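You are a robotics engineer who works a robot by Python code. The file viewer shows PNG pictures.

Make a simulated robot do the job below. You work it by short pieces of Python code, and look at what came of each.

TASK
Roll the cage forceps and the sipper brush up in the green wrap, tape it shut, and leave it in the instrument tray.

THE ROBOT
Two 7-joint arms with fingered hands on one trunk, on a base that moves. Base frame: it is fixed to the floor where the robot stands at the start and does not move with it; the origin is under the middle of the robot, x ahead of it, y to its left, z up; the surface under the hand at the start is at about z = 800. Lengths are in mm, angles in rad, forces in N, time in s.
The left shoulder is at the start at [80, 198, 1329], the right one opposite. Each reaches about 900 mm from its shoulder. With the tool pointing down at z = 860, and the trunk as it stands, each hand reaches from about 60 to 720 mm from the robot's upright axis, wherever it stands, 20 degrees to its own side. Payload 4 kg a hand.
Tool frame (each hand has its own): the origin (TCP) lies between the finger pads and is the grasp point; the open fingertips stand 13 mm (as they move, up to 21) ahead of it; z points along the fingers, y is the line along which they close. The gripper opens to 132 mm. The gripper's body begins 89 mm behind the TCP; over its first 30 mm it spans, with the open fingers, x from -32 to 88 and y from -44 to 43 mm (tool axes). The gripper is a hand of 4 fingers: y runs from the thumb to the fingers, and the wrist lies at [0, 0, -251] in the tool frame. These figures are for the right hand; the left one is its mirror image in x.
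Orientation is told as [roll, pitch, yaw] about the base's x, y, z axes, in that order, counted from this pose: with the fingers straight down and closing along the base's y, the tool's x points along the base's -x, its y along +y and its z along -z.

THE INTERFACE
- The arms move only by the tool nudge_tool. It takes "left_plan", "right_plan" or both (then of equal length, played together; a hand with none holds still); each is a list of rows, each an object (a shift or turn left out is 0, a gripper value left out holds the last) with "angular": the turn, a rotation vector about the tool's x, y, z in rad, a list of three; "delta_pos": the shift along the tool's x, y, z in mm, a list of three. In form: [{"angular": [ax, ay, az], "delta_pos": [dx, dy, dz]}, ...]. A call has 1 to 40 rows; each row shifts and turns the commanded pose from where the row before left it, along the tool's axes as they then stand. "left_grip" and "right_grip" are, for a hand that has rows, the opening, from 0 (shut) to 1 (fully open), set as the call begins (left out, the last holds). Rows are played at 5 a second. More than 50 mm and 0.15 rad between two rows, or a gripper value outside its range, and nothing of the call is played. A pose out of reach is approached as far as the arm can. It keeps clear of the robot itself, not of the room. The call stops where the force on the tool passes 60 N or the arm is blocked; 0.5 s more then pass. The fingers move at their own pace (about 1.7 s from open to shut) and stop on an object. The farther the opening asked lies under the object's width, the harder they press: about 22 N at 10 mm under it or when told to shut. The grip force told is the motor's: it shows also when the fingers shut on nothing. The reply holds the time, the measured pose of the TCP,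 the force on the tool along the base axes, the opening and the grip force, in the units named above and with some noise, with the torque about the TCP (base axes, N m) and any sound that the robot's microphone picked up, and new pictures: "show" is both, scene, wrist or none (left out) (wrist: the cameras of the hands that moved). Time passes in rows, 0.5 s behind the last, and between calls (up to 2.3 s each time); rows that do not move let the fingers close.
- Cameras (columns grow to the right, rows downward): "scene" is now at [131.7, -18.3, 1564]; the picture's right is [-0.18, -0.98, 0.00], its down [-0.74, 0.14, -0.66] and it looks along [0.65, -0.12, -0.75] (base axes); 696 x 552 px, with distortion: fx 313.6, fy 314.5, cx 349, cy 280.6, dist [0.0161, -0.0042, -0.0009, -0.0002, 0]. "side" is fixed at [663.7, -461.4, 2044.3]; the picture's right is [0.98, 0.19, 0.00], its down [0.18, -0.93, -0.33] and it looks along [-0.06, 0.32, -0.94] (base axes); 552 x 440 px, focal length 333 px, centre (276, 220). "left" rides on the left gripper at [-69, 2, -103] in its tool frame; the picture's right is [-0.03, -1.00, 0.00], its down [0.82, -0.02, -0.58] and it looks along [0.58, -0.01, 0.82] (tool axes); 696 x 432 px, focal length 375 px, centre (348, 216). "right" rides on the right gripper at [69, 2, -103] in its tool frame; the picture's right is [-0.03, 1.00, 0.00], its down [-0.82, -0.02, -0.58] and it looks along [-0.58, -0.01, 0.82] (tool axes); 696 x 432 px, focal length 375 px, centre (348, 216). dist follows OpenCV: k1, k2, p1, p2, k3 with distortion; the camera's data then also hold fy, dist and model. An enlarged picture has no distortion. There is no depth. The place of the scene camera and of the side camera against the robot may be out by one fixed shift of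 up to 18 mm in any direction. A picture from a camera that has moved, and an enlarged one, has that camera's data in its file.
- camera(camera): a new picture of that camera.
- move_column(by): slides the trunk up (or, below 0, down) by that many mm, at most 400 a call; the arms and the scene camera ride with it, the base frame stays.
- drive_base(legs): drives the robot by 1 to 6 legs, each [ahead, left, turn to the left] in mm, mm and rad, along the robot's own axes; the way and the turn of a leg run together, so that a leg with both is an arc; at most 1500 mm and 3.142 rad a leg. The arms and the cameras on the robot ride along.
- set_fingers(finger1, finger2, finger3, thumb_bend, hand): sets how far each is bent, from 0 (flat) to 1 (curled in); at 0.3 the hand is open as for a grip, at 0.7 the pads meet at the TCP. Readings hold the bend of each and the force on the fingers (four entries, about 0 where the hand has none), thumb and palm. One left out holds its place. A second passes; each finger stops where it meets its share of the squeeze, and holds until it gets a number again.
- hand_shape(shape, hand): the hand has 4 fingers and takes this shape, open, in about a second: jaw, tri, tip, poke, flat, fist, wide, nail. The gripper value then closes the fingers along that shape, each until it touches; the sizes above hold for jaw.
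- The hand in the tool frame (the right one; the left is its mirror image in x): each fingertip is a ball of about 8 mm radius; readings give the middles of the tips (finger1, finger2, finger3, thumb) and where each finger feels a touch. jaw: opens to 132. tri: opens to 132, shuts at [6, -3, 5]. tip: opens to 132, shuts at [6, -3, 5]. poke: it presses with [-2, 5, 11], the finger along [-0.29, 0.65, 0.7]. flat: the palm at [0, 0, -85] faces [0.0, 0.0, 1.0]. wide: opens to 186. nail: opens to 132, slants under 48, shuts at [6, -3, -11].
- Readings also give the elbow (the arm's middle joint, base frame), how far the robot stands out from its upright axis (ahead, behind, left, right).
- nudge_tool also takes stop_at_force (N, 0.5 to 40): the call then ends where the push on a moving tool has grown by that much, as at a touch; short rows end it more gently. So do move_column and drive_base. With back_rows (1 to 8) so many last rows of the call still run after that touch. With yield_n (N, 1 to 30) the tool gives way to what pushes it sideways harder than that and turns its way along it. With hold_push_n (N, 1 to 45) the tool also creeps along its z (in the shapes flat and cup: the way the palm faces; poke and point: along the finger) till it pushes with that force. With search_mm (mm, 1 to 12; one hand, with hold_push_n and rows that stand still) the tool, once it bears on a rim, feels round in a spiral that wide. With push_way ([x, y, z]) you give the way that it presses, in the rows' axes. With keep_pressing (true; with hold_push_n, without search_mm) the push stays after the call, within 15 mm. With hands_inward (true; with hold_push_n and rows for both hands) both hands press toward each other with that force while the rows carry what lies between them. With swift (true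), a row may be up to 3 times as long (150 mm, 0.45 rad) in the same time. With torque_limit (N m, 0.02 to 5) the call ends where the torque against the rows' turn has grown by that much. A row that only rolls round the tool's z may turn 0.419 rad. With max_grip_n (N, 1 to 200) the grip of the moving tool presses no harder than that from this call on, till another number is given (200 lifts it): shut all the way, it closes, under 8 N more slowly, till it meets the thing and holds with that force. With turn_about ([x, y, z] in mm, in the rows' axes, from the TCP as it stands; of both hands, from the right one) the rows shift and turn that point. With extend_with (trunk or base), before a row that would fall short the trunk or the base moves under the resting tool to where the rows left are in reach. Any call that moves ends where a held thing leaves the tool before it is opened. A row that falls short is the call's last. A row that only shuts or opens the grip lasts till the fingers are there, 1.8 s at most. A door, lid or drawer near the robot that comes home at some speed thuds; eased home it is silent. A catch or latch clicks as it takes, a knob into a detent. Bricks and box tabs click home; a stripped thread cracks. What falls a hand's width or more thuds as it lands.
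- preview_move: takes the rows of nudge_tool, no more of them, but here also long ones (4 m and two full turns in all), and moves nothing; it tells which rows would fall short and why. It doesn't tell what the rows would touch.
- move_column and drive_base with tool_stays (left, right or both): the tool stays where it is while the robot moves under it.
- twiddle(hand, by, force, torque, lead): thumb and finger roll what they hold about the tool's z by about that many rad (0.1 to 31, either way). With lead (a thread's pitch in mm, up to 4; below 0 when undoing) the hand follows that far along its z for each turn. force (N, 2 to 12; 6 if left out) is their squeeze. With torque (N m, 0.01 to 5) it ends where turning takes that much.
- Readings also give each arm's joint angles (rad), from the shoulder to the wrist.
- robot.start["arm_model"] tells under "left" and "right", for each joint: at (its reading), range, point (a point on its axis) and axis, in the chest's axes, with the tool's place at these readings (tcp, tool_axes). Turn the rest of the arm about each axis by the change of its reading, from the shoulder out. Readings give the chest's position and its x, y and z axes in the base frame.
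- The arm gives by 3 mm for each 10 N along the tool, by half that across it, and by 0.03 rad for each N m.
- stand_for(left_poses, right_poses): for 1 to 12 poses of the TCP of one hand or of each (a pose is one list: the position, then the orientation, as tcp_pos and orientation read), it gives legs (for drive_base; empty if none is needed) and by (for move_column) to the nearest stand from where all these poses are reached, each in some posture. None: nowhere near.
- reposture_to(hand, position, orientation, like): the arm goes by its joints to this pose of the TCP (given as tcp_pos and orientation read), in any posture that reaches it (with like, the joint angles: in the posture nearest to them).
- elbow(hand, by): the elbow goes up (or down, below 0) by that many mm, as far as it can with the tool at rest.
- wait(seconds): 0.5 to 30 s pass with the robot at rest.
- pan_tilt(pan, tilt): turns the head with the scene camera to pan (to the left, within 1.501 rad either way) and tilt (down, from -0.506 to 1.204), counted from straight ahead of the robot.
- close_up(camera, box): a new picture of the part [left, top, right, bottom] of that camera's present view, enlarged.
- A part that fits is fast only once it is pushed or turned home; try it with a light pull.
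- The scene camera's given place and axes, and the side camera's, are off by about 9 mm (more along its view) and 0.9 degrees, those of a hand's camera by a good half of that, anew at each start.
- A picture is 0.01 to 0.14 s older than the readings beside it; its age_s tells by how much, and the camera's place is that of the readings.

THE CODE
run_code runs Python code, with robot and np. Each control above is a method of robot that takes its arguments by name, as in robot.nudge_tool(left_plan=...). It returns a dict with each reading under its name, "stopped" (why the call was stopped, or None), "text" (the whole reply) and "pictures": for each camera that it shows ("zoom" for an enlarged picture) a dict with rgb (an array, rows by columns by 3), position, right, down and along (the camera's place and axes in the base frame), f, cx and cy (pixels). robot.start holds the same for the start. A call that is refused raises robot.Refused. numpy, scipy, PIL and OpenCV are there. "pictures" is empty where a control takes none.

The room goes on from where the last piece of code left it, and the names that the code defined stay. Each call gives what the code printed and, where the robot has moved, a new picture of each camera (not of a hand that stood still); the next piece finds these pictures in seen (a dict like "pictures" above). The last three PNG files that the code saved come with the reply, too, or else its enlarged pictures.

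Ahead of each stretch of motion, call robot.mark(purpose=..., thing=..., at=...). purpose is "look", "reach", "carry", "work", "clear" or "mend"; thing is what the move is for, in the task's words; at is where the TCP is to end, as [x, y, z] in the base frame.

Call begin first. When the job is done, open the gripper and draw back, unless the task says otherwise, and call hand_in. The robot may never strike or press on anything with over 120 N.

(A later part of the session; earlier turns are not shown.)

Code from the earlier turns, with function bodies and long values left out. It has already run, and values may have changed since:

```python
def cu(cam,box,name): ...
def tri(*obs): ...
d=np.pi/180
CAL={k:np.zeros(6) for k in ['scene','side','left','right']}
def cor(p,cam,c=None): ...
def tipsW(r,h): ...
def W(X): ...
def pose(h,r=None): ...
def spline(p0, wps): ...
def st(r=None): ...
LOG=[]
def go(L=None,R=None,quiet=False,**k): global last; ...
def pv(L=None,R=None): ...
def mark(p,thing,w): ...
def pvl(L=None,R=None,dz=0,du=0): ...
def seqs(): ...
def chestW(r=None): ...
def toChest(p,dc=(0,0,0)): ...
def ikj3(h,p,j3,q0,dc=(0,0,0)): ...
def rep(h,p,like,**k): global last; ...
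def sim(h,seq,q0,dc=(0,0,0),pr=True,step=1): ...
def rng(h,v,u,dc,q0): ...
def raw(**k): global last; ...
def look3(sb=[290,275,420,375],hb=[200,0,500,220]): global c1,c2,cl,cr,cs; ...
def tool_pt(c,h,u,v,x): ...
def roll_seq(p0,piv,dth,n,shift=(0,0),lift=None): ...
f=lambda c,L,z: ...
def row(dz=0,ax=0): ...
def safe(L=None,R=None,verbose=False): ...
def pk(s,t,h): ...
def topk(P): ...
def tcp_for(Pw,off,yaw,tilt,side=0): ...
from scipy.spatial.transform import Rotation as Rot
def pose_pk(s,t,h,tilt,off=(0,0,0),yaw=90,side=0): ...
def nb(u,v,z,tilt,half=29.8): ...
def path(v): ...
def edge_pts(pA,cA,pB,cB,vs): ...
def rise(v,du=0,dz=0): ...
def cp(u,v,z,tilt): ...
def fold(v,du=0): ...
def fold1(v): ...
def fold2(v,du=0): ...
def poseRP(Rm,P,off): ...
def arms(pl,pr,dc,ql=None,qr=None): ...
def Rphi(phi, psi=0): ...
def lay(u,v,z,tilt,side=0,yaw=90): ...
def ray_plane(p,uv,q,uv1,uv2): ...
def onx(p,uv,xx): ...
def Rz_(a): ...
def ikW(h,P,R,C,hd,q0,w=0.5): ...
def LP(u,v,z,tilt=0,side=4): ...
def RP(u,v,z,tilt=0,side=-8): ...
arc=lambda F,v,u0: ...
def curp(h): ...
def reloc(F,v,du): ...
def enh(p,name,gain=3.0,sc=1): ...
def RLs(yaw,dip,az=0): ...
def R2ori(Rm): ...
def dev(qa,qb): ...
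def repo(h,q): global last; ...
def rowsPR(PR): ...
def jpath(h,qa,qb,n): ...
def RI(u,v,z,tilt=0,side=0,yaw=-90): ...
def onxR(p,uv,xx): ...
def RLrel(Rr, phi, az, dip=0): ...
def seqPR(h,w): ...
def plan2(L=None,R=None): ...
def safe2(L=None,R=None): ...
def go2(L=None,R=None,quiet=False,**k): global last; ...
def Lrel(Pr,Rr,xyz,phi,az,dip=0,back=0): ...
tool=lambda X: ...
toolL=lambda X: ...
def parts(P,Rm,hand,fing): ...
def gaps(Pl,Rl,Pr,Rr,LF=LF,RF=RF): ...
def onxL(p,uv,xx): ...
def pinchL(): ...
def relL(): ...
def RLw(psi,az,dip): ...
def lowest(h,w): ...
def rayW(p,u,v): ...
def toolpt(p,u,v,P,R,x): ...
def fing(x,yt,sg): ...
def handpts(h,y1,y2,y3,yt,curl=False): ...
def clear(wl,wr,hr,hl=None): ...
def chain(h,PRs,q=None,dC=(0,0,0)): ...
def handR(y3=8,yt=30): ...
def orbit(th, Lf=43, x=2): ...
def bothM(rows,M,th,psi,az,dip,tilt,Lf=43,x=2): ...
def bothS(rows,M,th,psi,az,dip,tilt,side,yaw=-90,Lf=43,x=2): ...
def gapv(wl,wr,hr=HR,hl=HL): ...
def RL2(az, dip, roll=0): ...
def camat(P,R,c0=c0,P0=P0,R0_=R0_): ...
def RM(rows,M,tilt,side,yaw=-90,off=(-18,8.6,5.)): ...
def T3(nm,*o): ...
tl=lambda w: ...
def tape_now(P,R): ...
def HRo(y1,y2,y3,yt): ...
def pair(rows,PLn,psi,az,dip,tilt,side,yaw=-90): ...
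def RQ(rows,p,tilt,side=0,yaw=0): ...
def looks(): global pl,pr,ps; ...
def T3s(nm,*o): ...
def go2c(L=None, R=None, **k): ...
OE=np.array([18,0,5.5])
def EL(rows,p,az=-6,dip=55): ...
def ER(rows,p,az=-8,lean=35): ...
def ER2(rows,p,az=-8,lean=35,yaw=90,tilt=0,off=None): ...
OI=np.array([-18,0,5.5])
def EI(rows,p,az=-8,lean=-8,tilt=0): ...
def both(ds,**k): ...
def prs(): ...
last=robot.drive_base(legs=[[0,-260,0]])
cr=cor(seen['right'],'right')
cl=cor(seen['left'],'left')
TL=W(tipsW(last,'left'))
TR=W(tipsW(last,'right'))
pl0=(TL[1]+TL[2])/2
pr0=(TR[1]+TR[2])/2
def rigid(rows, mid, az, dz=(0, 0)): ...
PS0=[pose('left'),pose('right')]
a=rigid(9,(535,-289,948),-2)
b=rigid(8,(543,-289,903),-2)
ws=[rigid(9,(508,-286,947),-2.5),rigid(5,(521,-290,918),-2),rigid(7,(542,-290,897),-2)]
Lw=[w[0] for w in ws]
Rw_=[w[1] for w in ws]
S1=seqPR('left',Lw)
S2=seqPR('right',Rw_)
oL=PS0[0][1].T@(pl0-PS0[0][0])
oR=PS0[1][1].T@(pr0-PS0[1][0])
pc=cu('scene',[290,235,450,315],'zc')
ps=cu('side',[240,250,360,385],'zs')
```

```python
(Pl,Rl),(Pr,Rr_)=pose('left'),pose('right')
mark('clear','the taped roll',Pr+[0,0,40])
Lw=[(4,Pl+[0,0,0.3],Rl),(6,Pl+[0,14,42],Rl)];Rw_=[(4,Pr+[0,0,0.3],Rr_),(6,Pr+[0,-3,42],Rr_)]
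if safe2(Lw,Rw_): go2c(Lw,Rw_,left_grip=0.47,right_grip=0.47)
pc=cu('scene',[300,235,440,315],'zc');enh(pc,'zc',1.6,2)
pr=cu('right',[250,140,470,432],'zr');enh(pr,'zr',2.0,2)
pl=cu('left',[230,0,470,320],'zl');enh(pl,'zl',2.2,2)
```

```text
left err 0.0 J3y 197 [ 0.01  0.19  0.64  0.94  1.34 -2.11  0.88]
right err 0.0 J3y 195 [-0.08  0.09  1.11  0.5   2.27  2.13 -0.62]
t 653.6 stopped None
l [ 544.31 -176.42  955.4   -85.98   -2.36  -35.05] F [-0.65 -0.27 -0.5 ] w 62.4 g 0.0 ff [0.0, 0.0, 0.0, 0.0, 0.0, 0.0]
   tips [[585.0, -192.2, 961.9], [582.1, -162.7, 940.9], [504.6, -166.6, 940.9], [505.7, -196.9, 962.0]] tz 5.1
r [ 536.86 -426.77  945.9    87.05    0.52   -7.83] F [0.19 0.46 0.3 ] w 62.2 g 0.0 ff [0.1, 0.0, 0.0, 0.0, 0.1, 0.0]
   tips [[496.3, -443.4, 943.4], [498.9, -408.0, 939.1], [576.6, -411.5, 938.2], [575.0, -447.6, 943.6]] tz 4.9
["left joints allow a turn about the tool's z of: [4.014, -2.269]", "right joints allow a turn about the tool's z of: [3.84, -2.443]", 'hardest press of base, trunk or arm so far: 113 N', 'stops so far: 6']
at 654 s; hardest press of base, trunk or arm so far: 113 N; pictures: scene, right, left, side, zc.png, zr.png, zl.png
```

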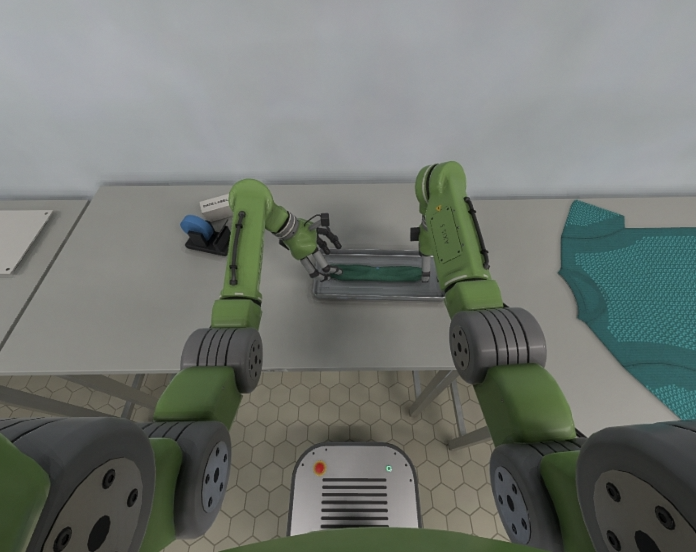

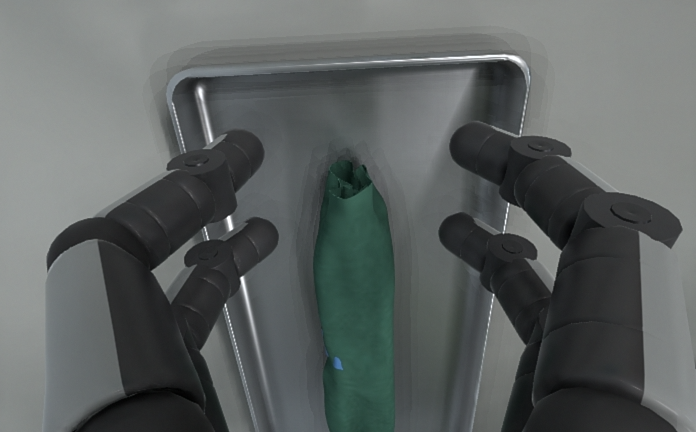

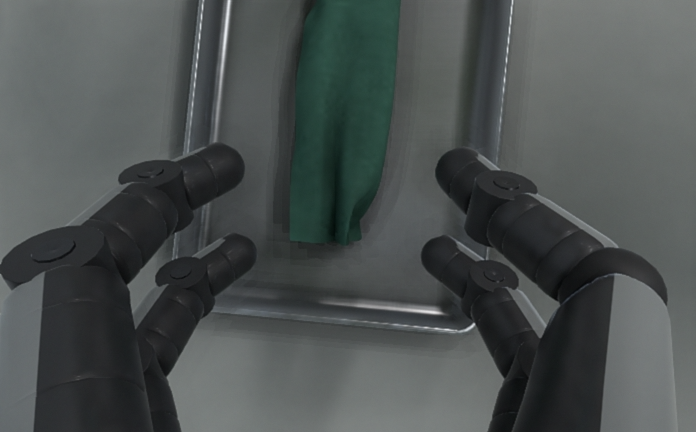

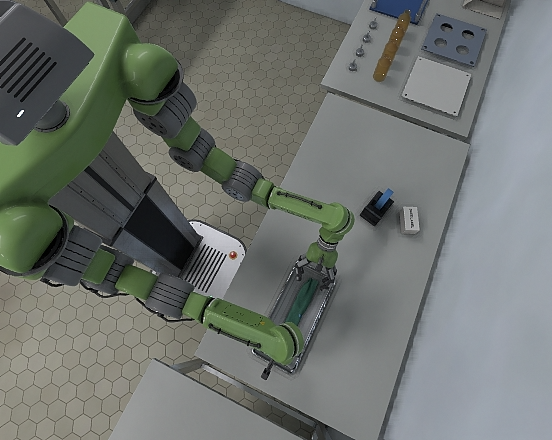

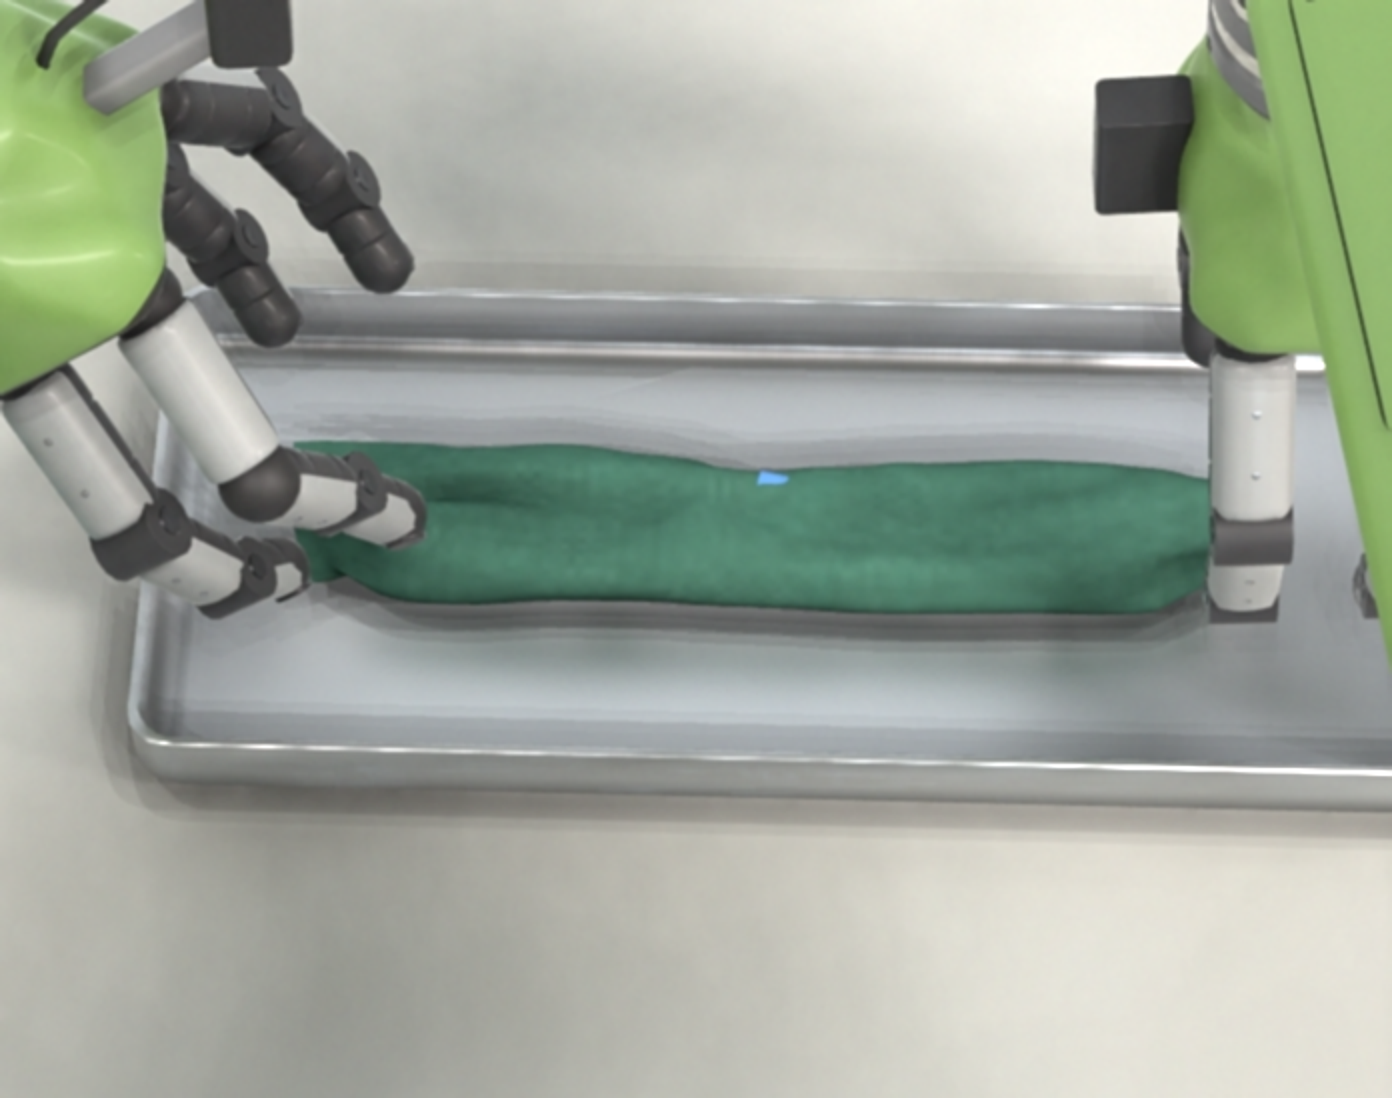

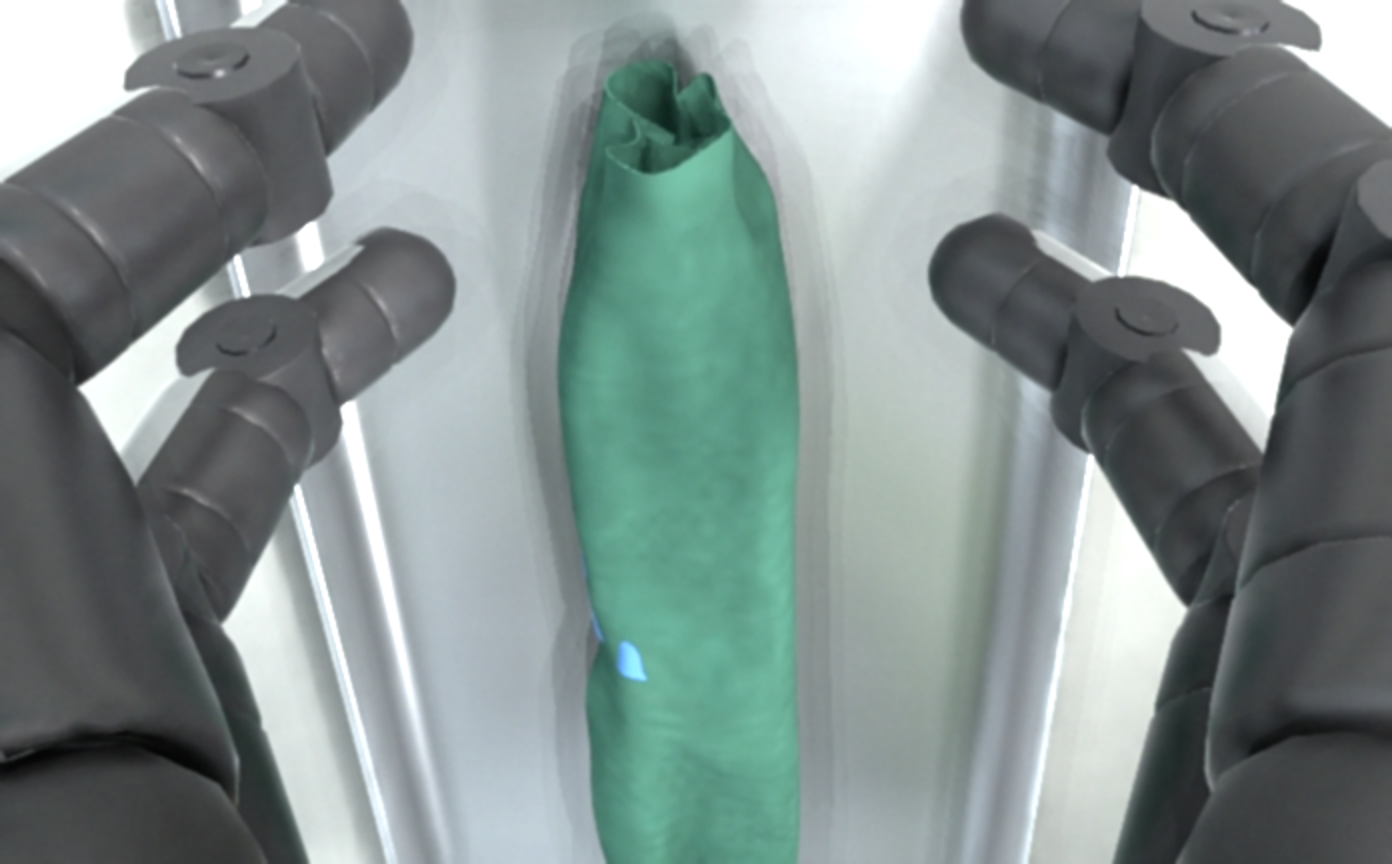

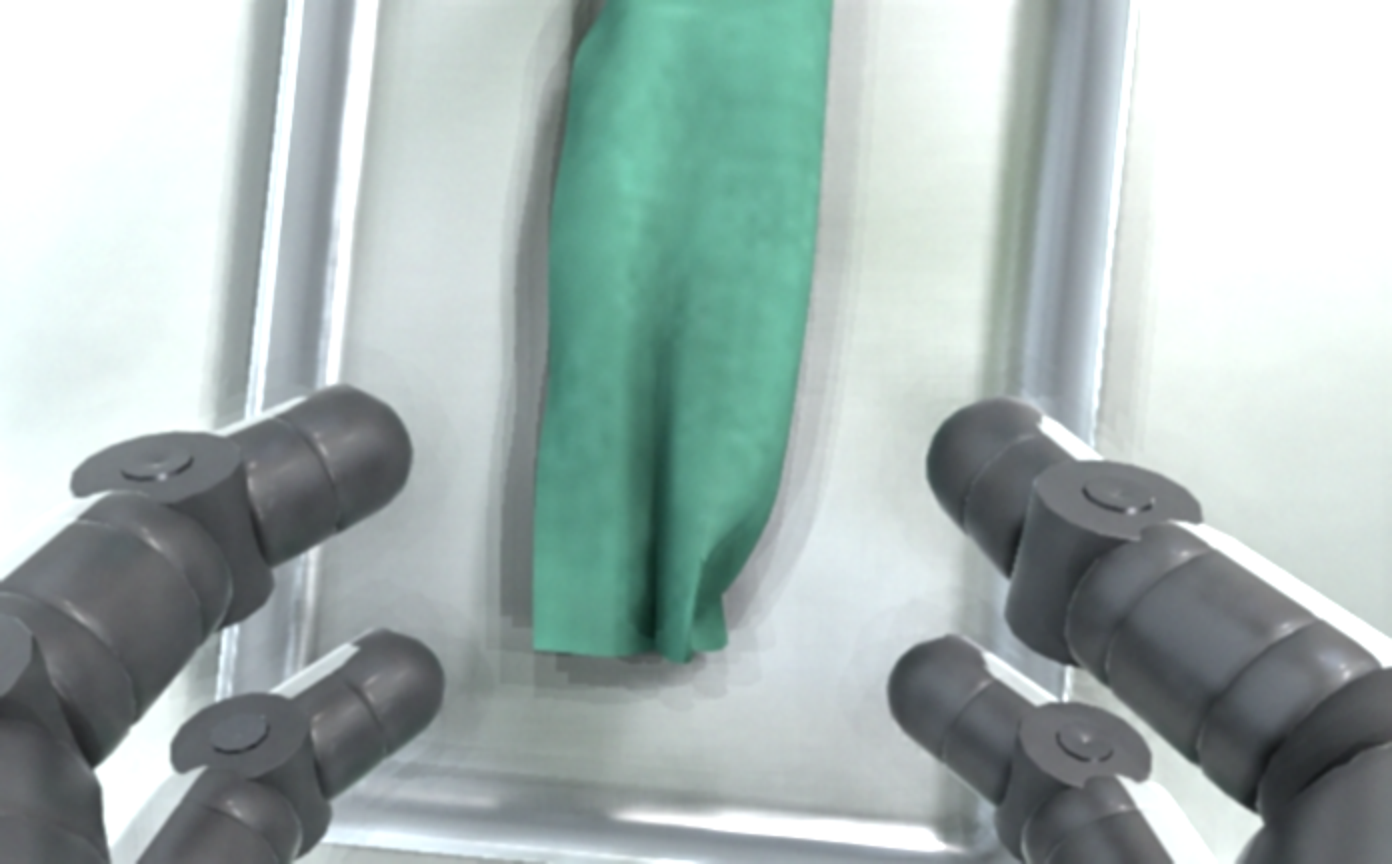

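```python
pcz=cu('scene',[360,250,400,285],'zc');enh(pcz,'zc',2.0,1)
psz=cu('side',[285,285,325,325],'zs');enh(psz,'zs',2.0,2)
prz=cu('right',[300,320,410,400],'zr');enh(prz,'zr',2.4,2)
cr=cor(seen['right'],'right');cs_=cor(seen['scene'],'scene') if 'scene' in CAL else None
for z in (890,895,900): print(z,f(cr,[(337,363),(323,330),(328,358),(394,350)],z))
for tilt in (0,-10,-20,10):
  for dC in ((0,0,0),(0,0,-60)):
    a=ER2(1,(570,-307,935),-2,0,180,tilt,off=OE);b=ER2(1,(553,-307,895),-2,0,180,tilt,off=OE)
    q,e=chain('right',[a[1:],b[1:]],dC=dC);print(tilt,dC,q.round(2),round(e,1),'near pair',(b[1]+b[2]@OI).round(0),'cam',(a[1]+a[2]@np.array([69,2,-103])).round(0))
```

```text
890 [[559.0, -279.0], [565.0, -310.0], [565.0, -284.0], [521.0, -288.0]]
895 [[559.0, -285.0], [565.0, -315.0], [564.0, -290.0], [521.0, -294.0]]
900 [[558.0, -291.0], [564.0, -320.0], [563.0, -295.0], [522.0, -300.0]]
0 (0, 0, 0) [-0.25  0.17  1.05  0.32  2.55  1.86 -1.88] 0.0 near pair [ 517. -306.  895.] cam [ 621. -311. 1044.]
0 (0, 0, -60) [-0.25  0.14  1.25  0.25  2.47  2.01 -1.95] 0.0 near pair [ 517. -306.  895.] cam [ 621. -311. 1044.]
-10 (0, 0, 0) [-0.28 -0.07  1.16  0.51  2.56  1.72 -1.78] 0.0 near pair [ 518. -306.  889.] cam [ 601. -310. 1051.]
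-10 (0, 0, -60) [-0.28 -0.11  1.35  0.46  2.5   1.86 -1.85] 0.0 near pair [ 518. -306.  889.] cam [ 601. -310. 1051.]
-20 (0, 0, 0) [-0.31 -0.26  1.18  0.69  2.57  1.53 -1.66] 0.0 near pair [ 519. -306.  883.] cam [ 581. -309. 1054.]
-20 (0, 0, -60) [-0.31 -0.31  1.38  0.66  2.52  1.68 -1.73] 0.0 near pair [ 519. -306.  883.] cam [ 581. -309. 1054.]
10 (0, 0, 0) [-0.23  0.47  0.83  0.15  2.54  1.97 -1.95] 0.0 near pair [ 518. -306.  901.] cam [ 639. -311. 1033.]
10 (0, 0, -60) [-0.23  0.42  1.01  0.15  2.43  2.17 -2.06] 0.0 near pair [ 518. -306.  901.] cam [ 639. -311. 1033.]
at 654 s; hardest press of base, trunk or arm so far: 113 N; pictures: zc.png, zs.png, zr.png
```

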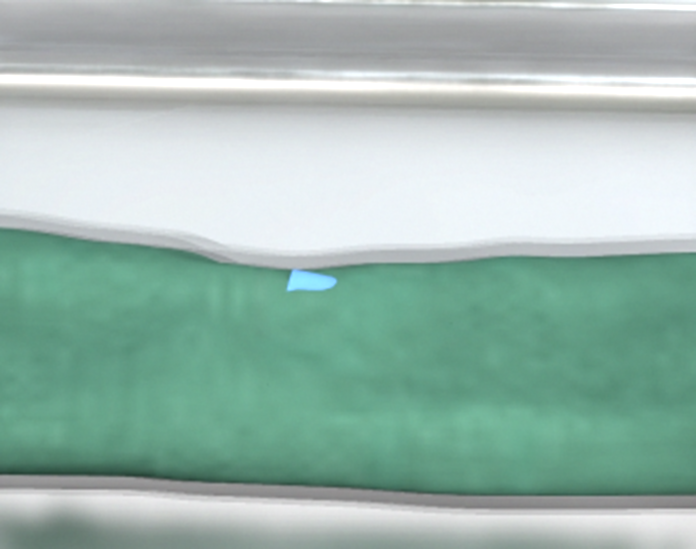

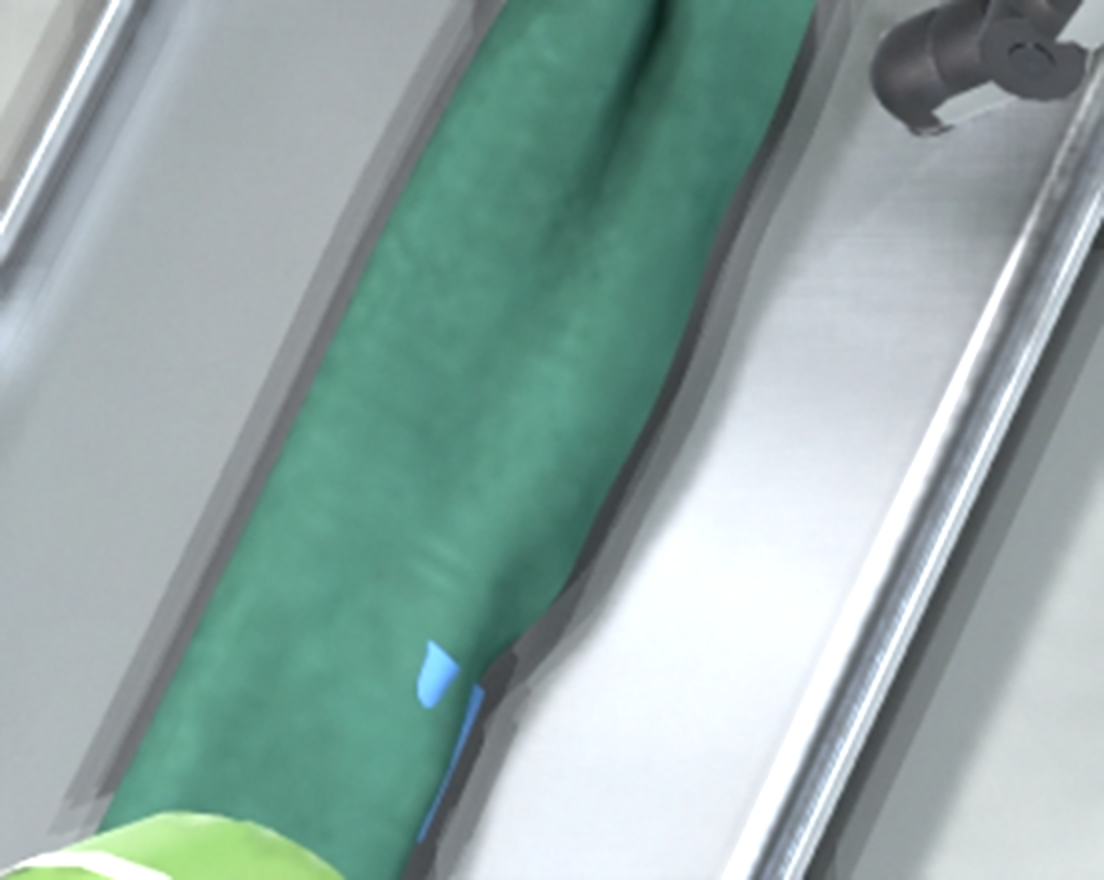

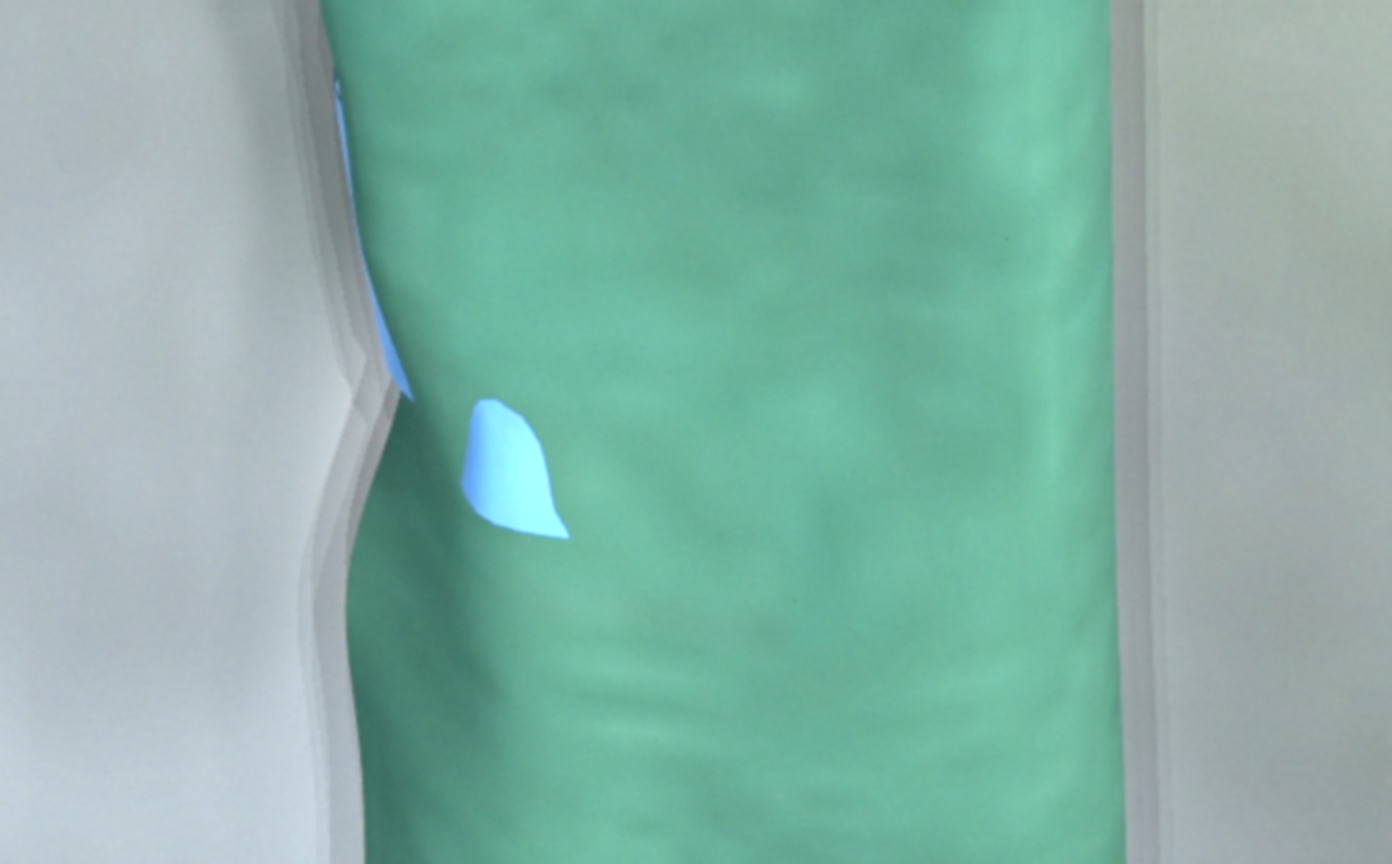

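```python
def EP(rows,p,tilt=8): return ER2(rows,p,-2,0,180,tilt,off=OE)
(Pl,Rl),(Pr,Rr_)=pose('left'),pose('right')
Lw=[(15,np.array([470,-70,1005.]),Rl)];Rw_=[EP(15,(578,-299,932))]
ok=safe2(Lw,Rw_)
hl=handpts('left',41,41,41,41);hr=handpts('right',41,41,41,41)
for (P,Rr),(P2,R2) in list(zip(seqPR('left',Lw),seqPR('right',Rw_)))[::3]:
    A=P2+hr[1]@R2.T;print(clear((0,P,Rr),(0,P2,R2),hr,hl),(A[:,2]-hr[2]).min().round(0))
mark('reach','the tape on the roll',Rw_[-1][1])
if ok:
    go2c(Lw,Rw_,right_grip=0.35)
    print(last['right_joint angles'],last['left_joint angles'])
    pr=cu('right',[240,110,480,260],'zr');enh(pr,'zr',2.2,2)
```

```text
left err 0.0 J3y 191 [ 0.26 -0.15  1.04  1.02  1.7  -2.58  1.08]
right err 0.0 J3y 182 [-0.24  0.56  0.82  0.12  2.52  1.99 -1.96]
gap 180.3 L:cam R:palm  lowL 933 f32 930.0
gap 178.6 L:cam R:palm  lowL 940 f32 929.0
gap 163.7 L:f12 R:f30  lowL 951 f32 928.0
gap 150.8 L:f12 R:f30  lowL 964 f32 926.0
gap 146.4 L:f12 R:f30  lowL 975 f32 925.0
gap 147.2 L:f12 R:f30  lowL 982 f32 924.0
t 657.2 stopped None
l [ 469.81  -69.5  1005.2   -86.06   -2.22  -35.06] F [-0.72 -0.81  1.  ] w 62.4 g 0.0 ff [0.0, 0.1, 0.1, 0.1, 0.0, 0.0]
   tips [[510.5, -85.3, 1011.6], [507.6, -55.8, 990.7], [430.1, -59.7, 990.8], [431.2, -89.9, 1011.8]] tz 5.1
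r [ 560.41 -296.77  940.6   177.98    7.72    0.56] F [-0.73  0.02 -0.3 ] w 46.6 g 0.1 ff [0.0, 0.1, 0.0, 0.0, 0.0, 0.0]
   tips [[576.4, -328.1, 933.3], [540.2, -327.2, 938.7], [542.6, -266.3, 938.0], [578.8, -266.7, 933.9]] tz 4.7
["left joints allow a turn about the tool's z of: [4.363, -2.269]", "right joints allow a turn about the tool's z of: [5.236, -1.047]", 'hardest press of base, trunk or arm so far: 113 N', 'stops so far: 6']
[-0.239, 0.511, 0.852, 0.173, 2.498, 2.044, -1.981] [0.265, -0.173, 1.065, 1.028, 1.717, -2.594, 1.101]
at 657 s; hardest press of base, trunk or arm so far: 113 N; pictures: scene, right, left, side, zr.png
```

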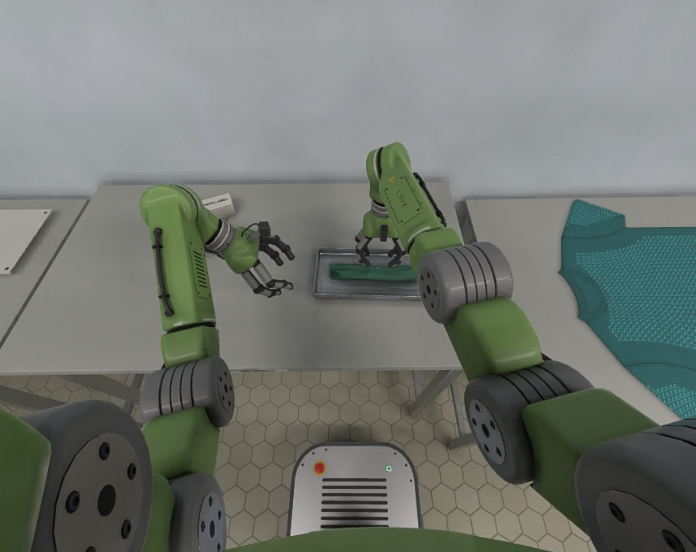

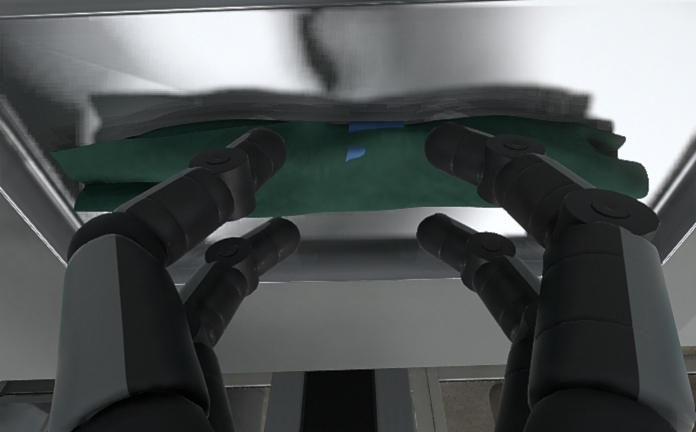

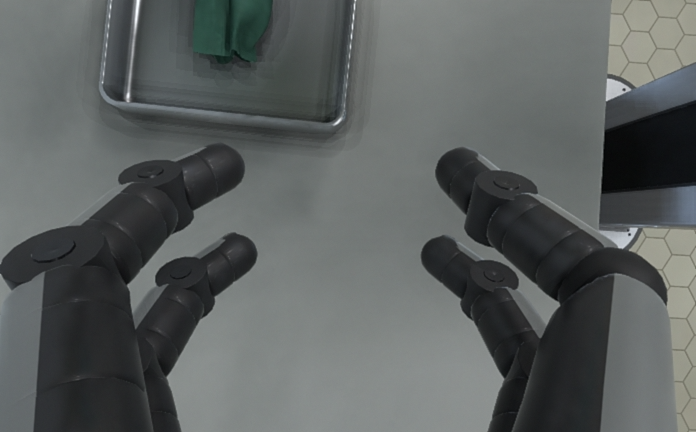

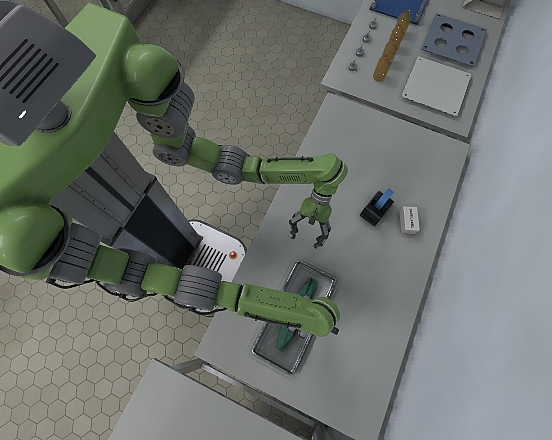

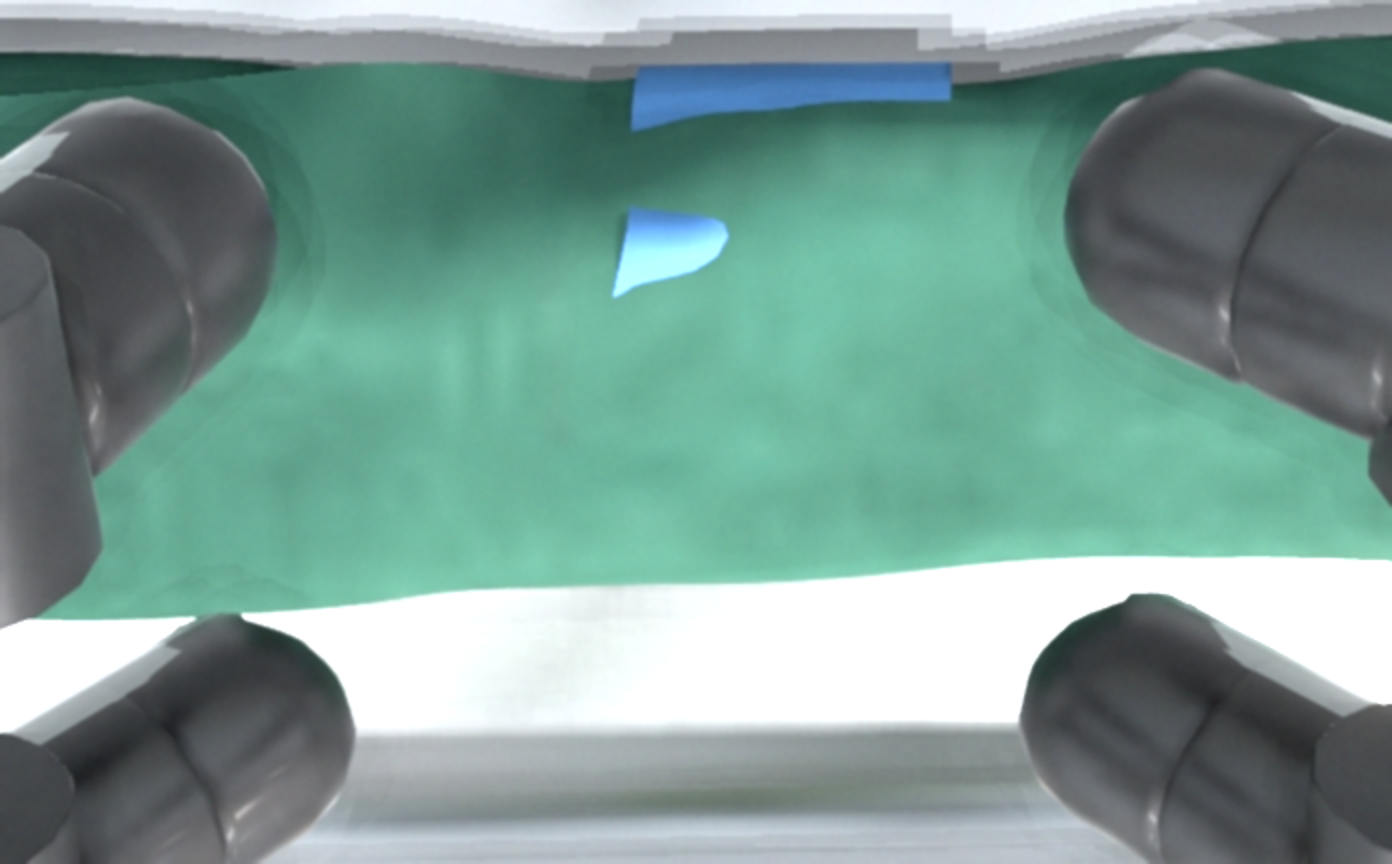

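```python
cr2=cor(seen['right'],'right')
pr=cu('right',[315,90,435,170],'zr');enh(pr,'zr',2.6,2)
pr=cu('right',[40,80,360,230],'zr1');enh(pr,'zr1',2.6,2)
pr=cu('right',[350,80,670,230],'zr2');enh(pr,'zr2',2.6,2)
x,e=tri((cr,344.8,362.4),(cr2,345.7,161.3));print('spot tip',W(x),e)
x,e=tri((cr,332.6,351.5),(cr2,349.2,132.5));print('band left top',W(x),e)
for z in (883,886,890): print(z,f(cr2,[(350,121),(404,121),(404,127),(349,132)],z))
print('near edge',f(cr2,[(370,209)],897))
```

```text
spot tip [ 552.06 -292.37  902.45] [1.1, 1.1]
band left top [ 560.47 -294.07  894.06] [0.3, 0.3]
883 [[559.0, -294.0], [558.0, -319.0], [555.0, -319.0], [554.0, -293.0]]
886 [[561.0, -294.0], [560.0, -319.0], [557.0, -319.0], [555.0, -294.0]]
890 [[563.0, -294.0], [562.0, -318.0], [559.0, -318.0], [558.0, -294.0]]
near edge [[516.0, -302.0]]
at 657 s; hardest press of base, trunk or arm so far: 113 N; pictures: zr.png, zr1.png, zr2.png
```

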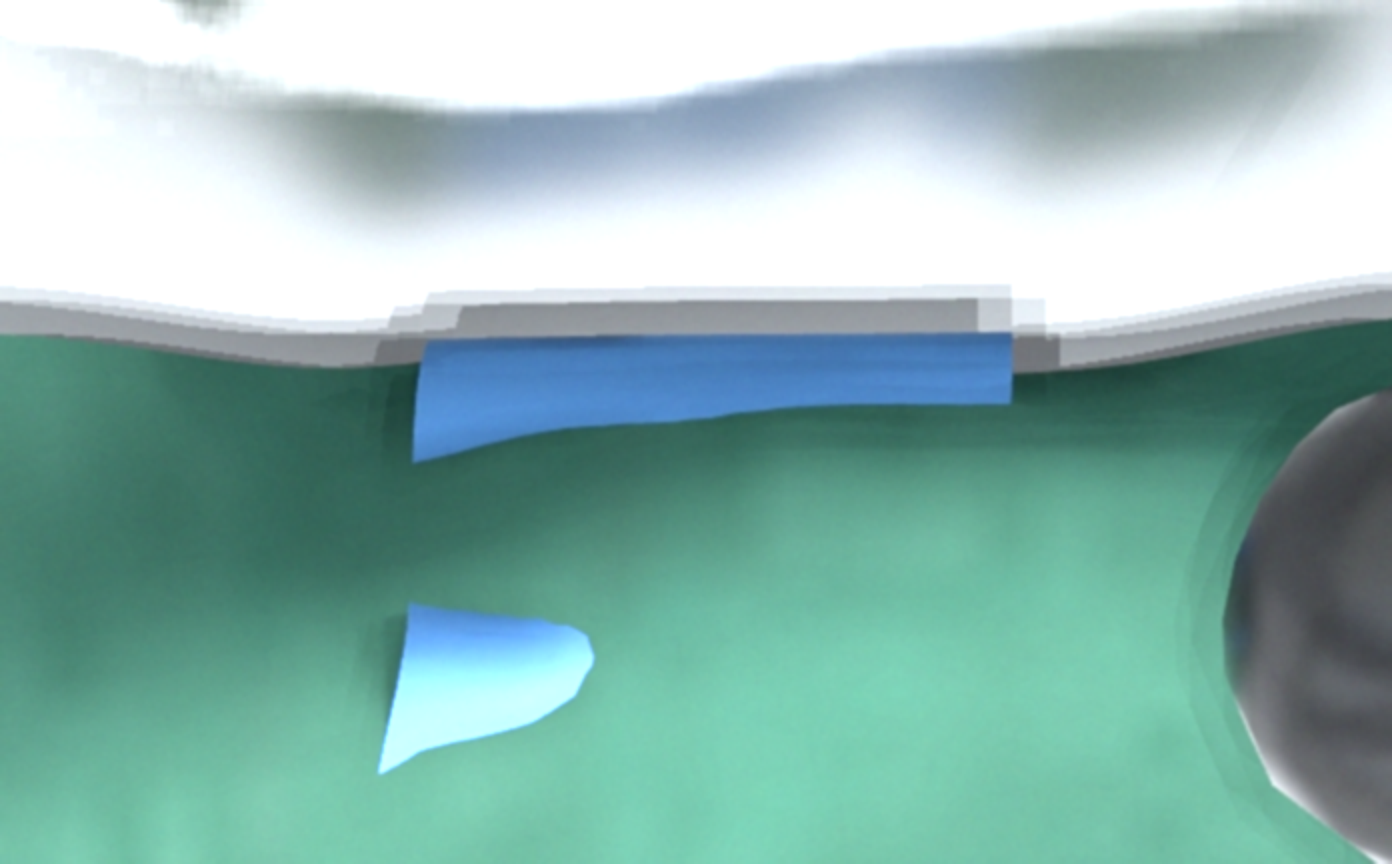

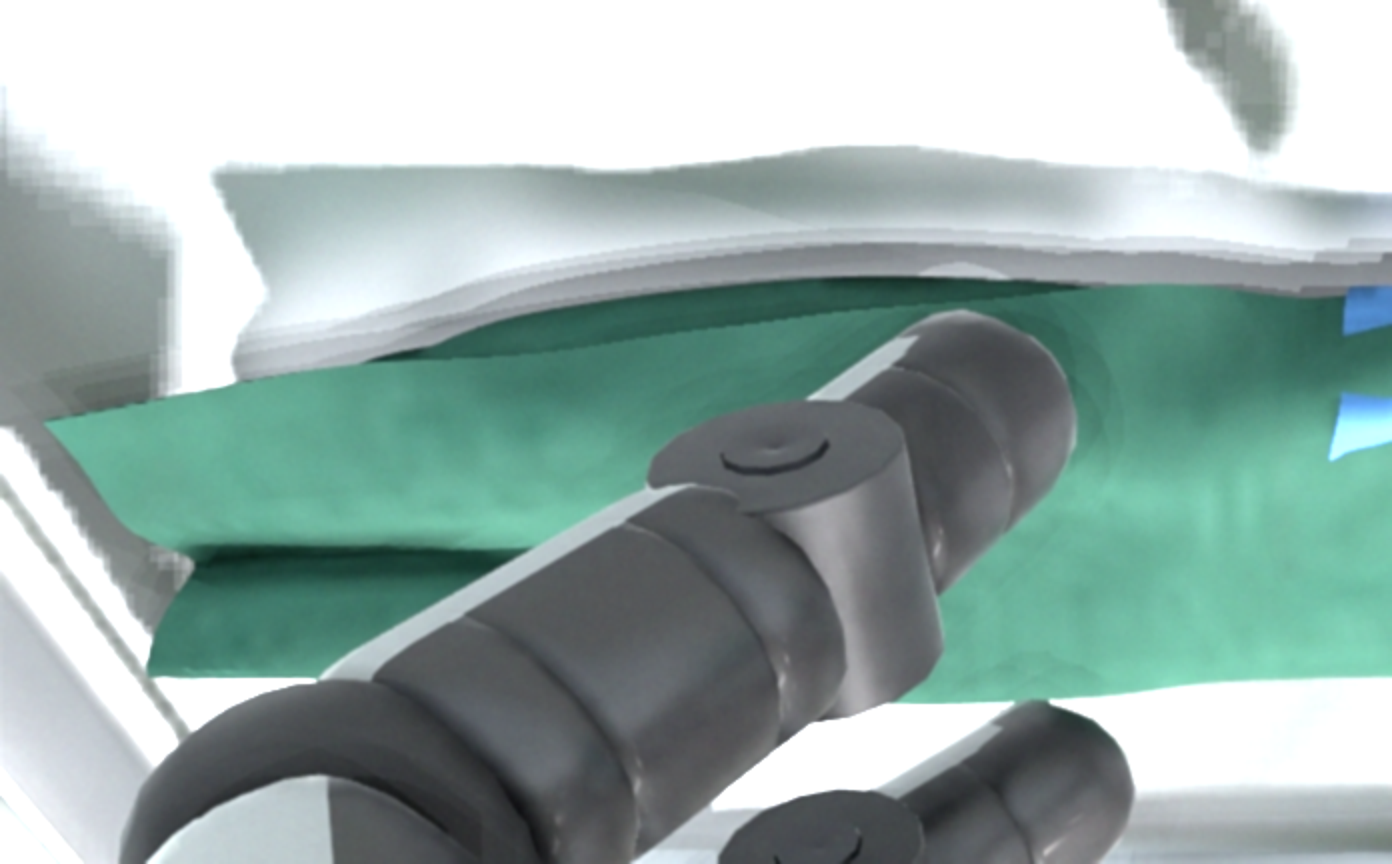

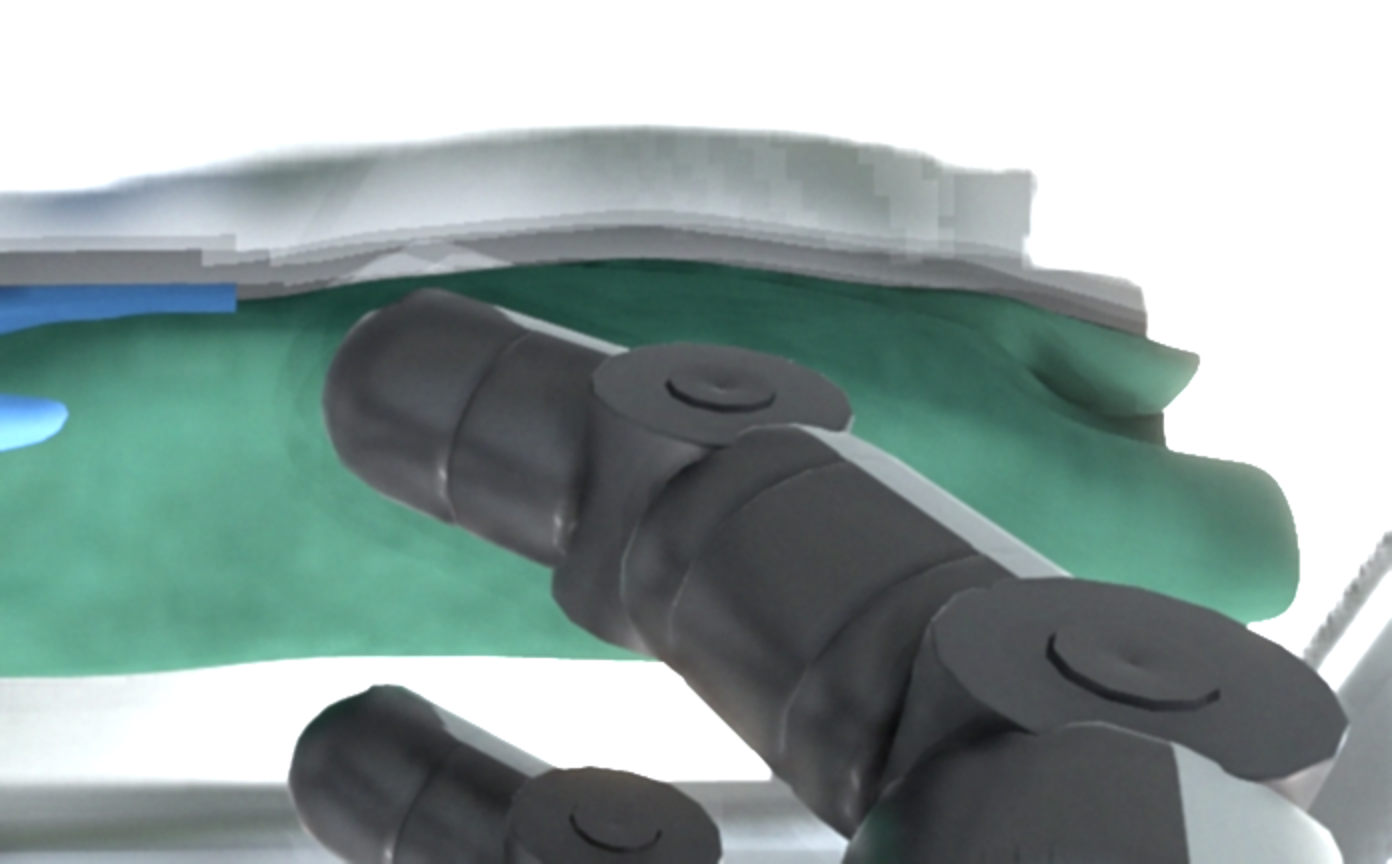

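```python
mark('work','press the tape home',EP(1,(551,-306.5,897))[1])
Rw_=[EP(6,(552,-306.5,915)),EP(10,(551,-306.5,890))]
if safe2(None,Rw_): go2(None,Rw_,right_grip=0.0,stop_at_force=6)
pr=cu('right',[220,100,500,270],'zr');enh(pr,'zr',2.4,2)
ps=cu('side',[270,275,340,355],'zs');enh(ps,'zs',1.8,2)
```

```text
right err 0.0 J3y 180 [-0.24  0.38  0.88  0.23  2.53  1.98 -1.95]
t 660.3 stopped stopped in row 12 (right hand): the force on the tool changed by as much as was asked; the commanded pose now lies on the row's line, as far along as the tool got
l [ 470.34  -69.57 1004.8   -86.06   -2.22  -35.06] F [-0.05  0.19 -0.3 ] w 62.4 g 0.1 ff [0.0, 0.1, 0.1, 0.1, 0.1, 0.0]
   tips [[511.0, -85.4, 1011.2], [508.1, -55.9, 990.3], [430.6, -59.7, 990.4], [431.7, -90.0, 1011.4]] tz 5.1
r [ 536.32 -305.45  914.9   177.92    7.97   -0.05] F [0.19 0.05 2.  ] w 0.0 g 12.2 ff [0.0, 0.1, 0.0, 0.0, 0.0, 0.0]
   tips [[553.3, -311.2, 906.5], [517.8, -309.3, 911.7], [517.5, -299.7, 911.7], [553.3, -302.5, 906.4]] tz 5.9
["right joints allow a turn about the tool's z of: [5.236, -1.047]", 'hardest press of base, trunk or arm so far: 113 N', 'stops so far: 6', "stopped in row 12 (right hand): the force on the tool changed by as much as was asked; the commanded pose now lies on the row's line, as far along as the tool got"]
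at 660 s; hardest press of base, trunk or arm so far: 113 N; pictures: scene, right, side, zr.png, zs.png
```

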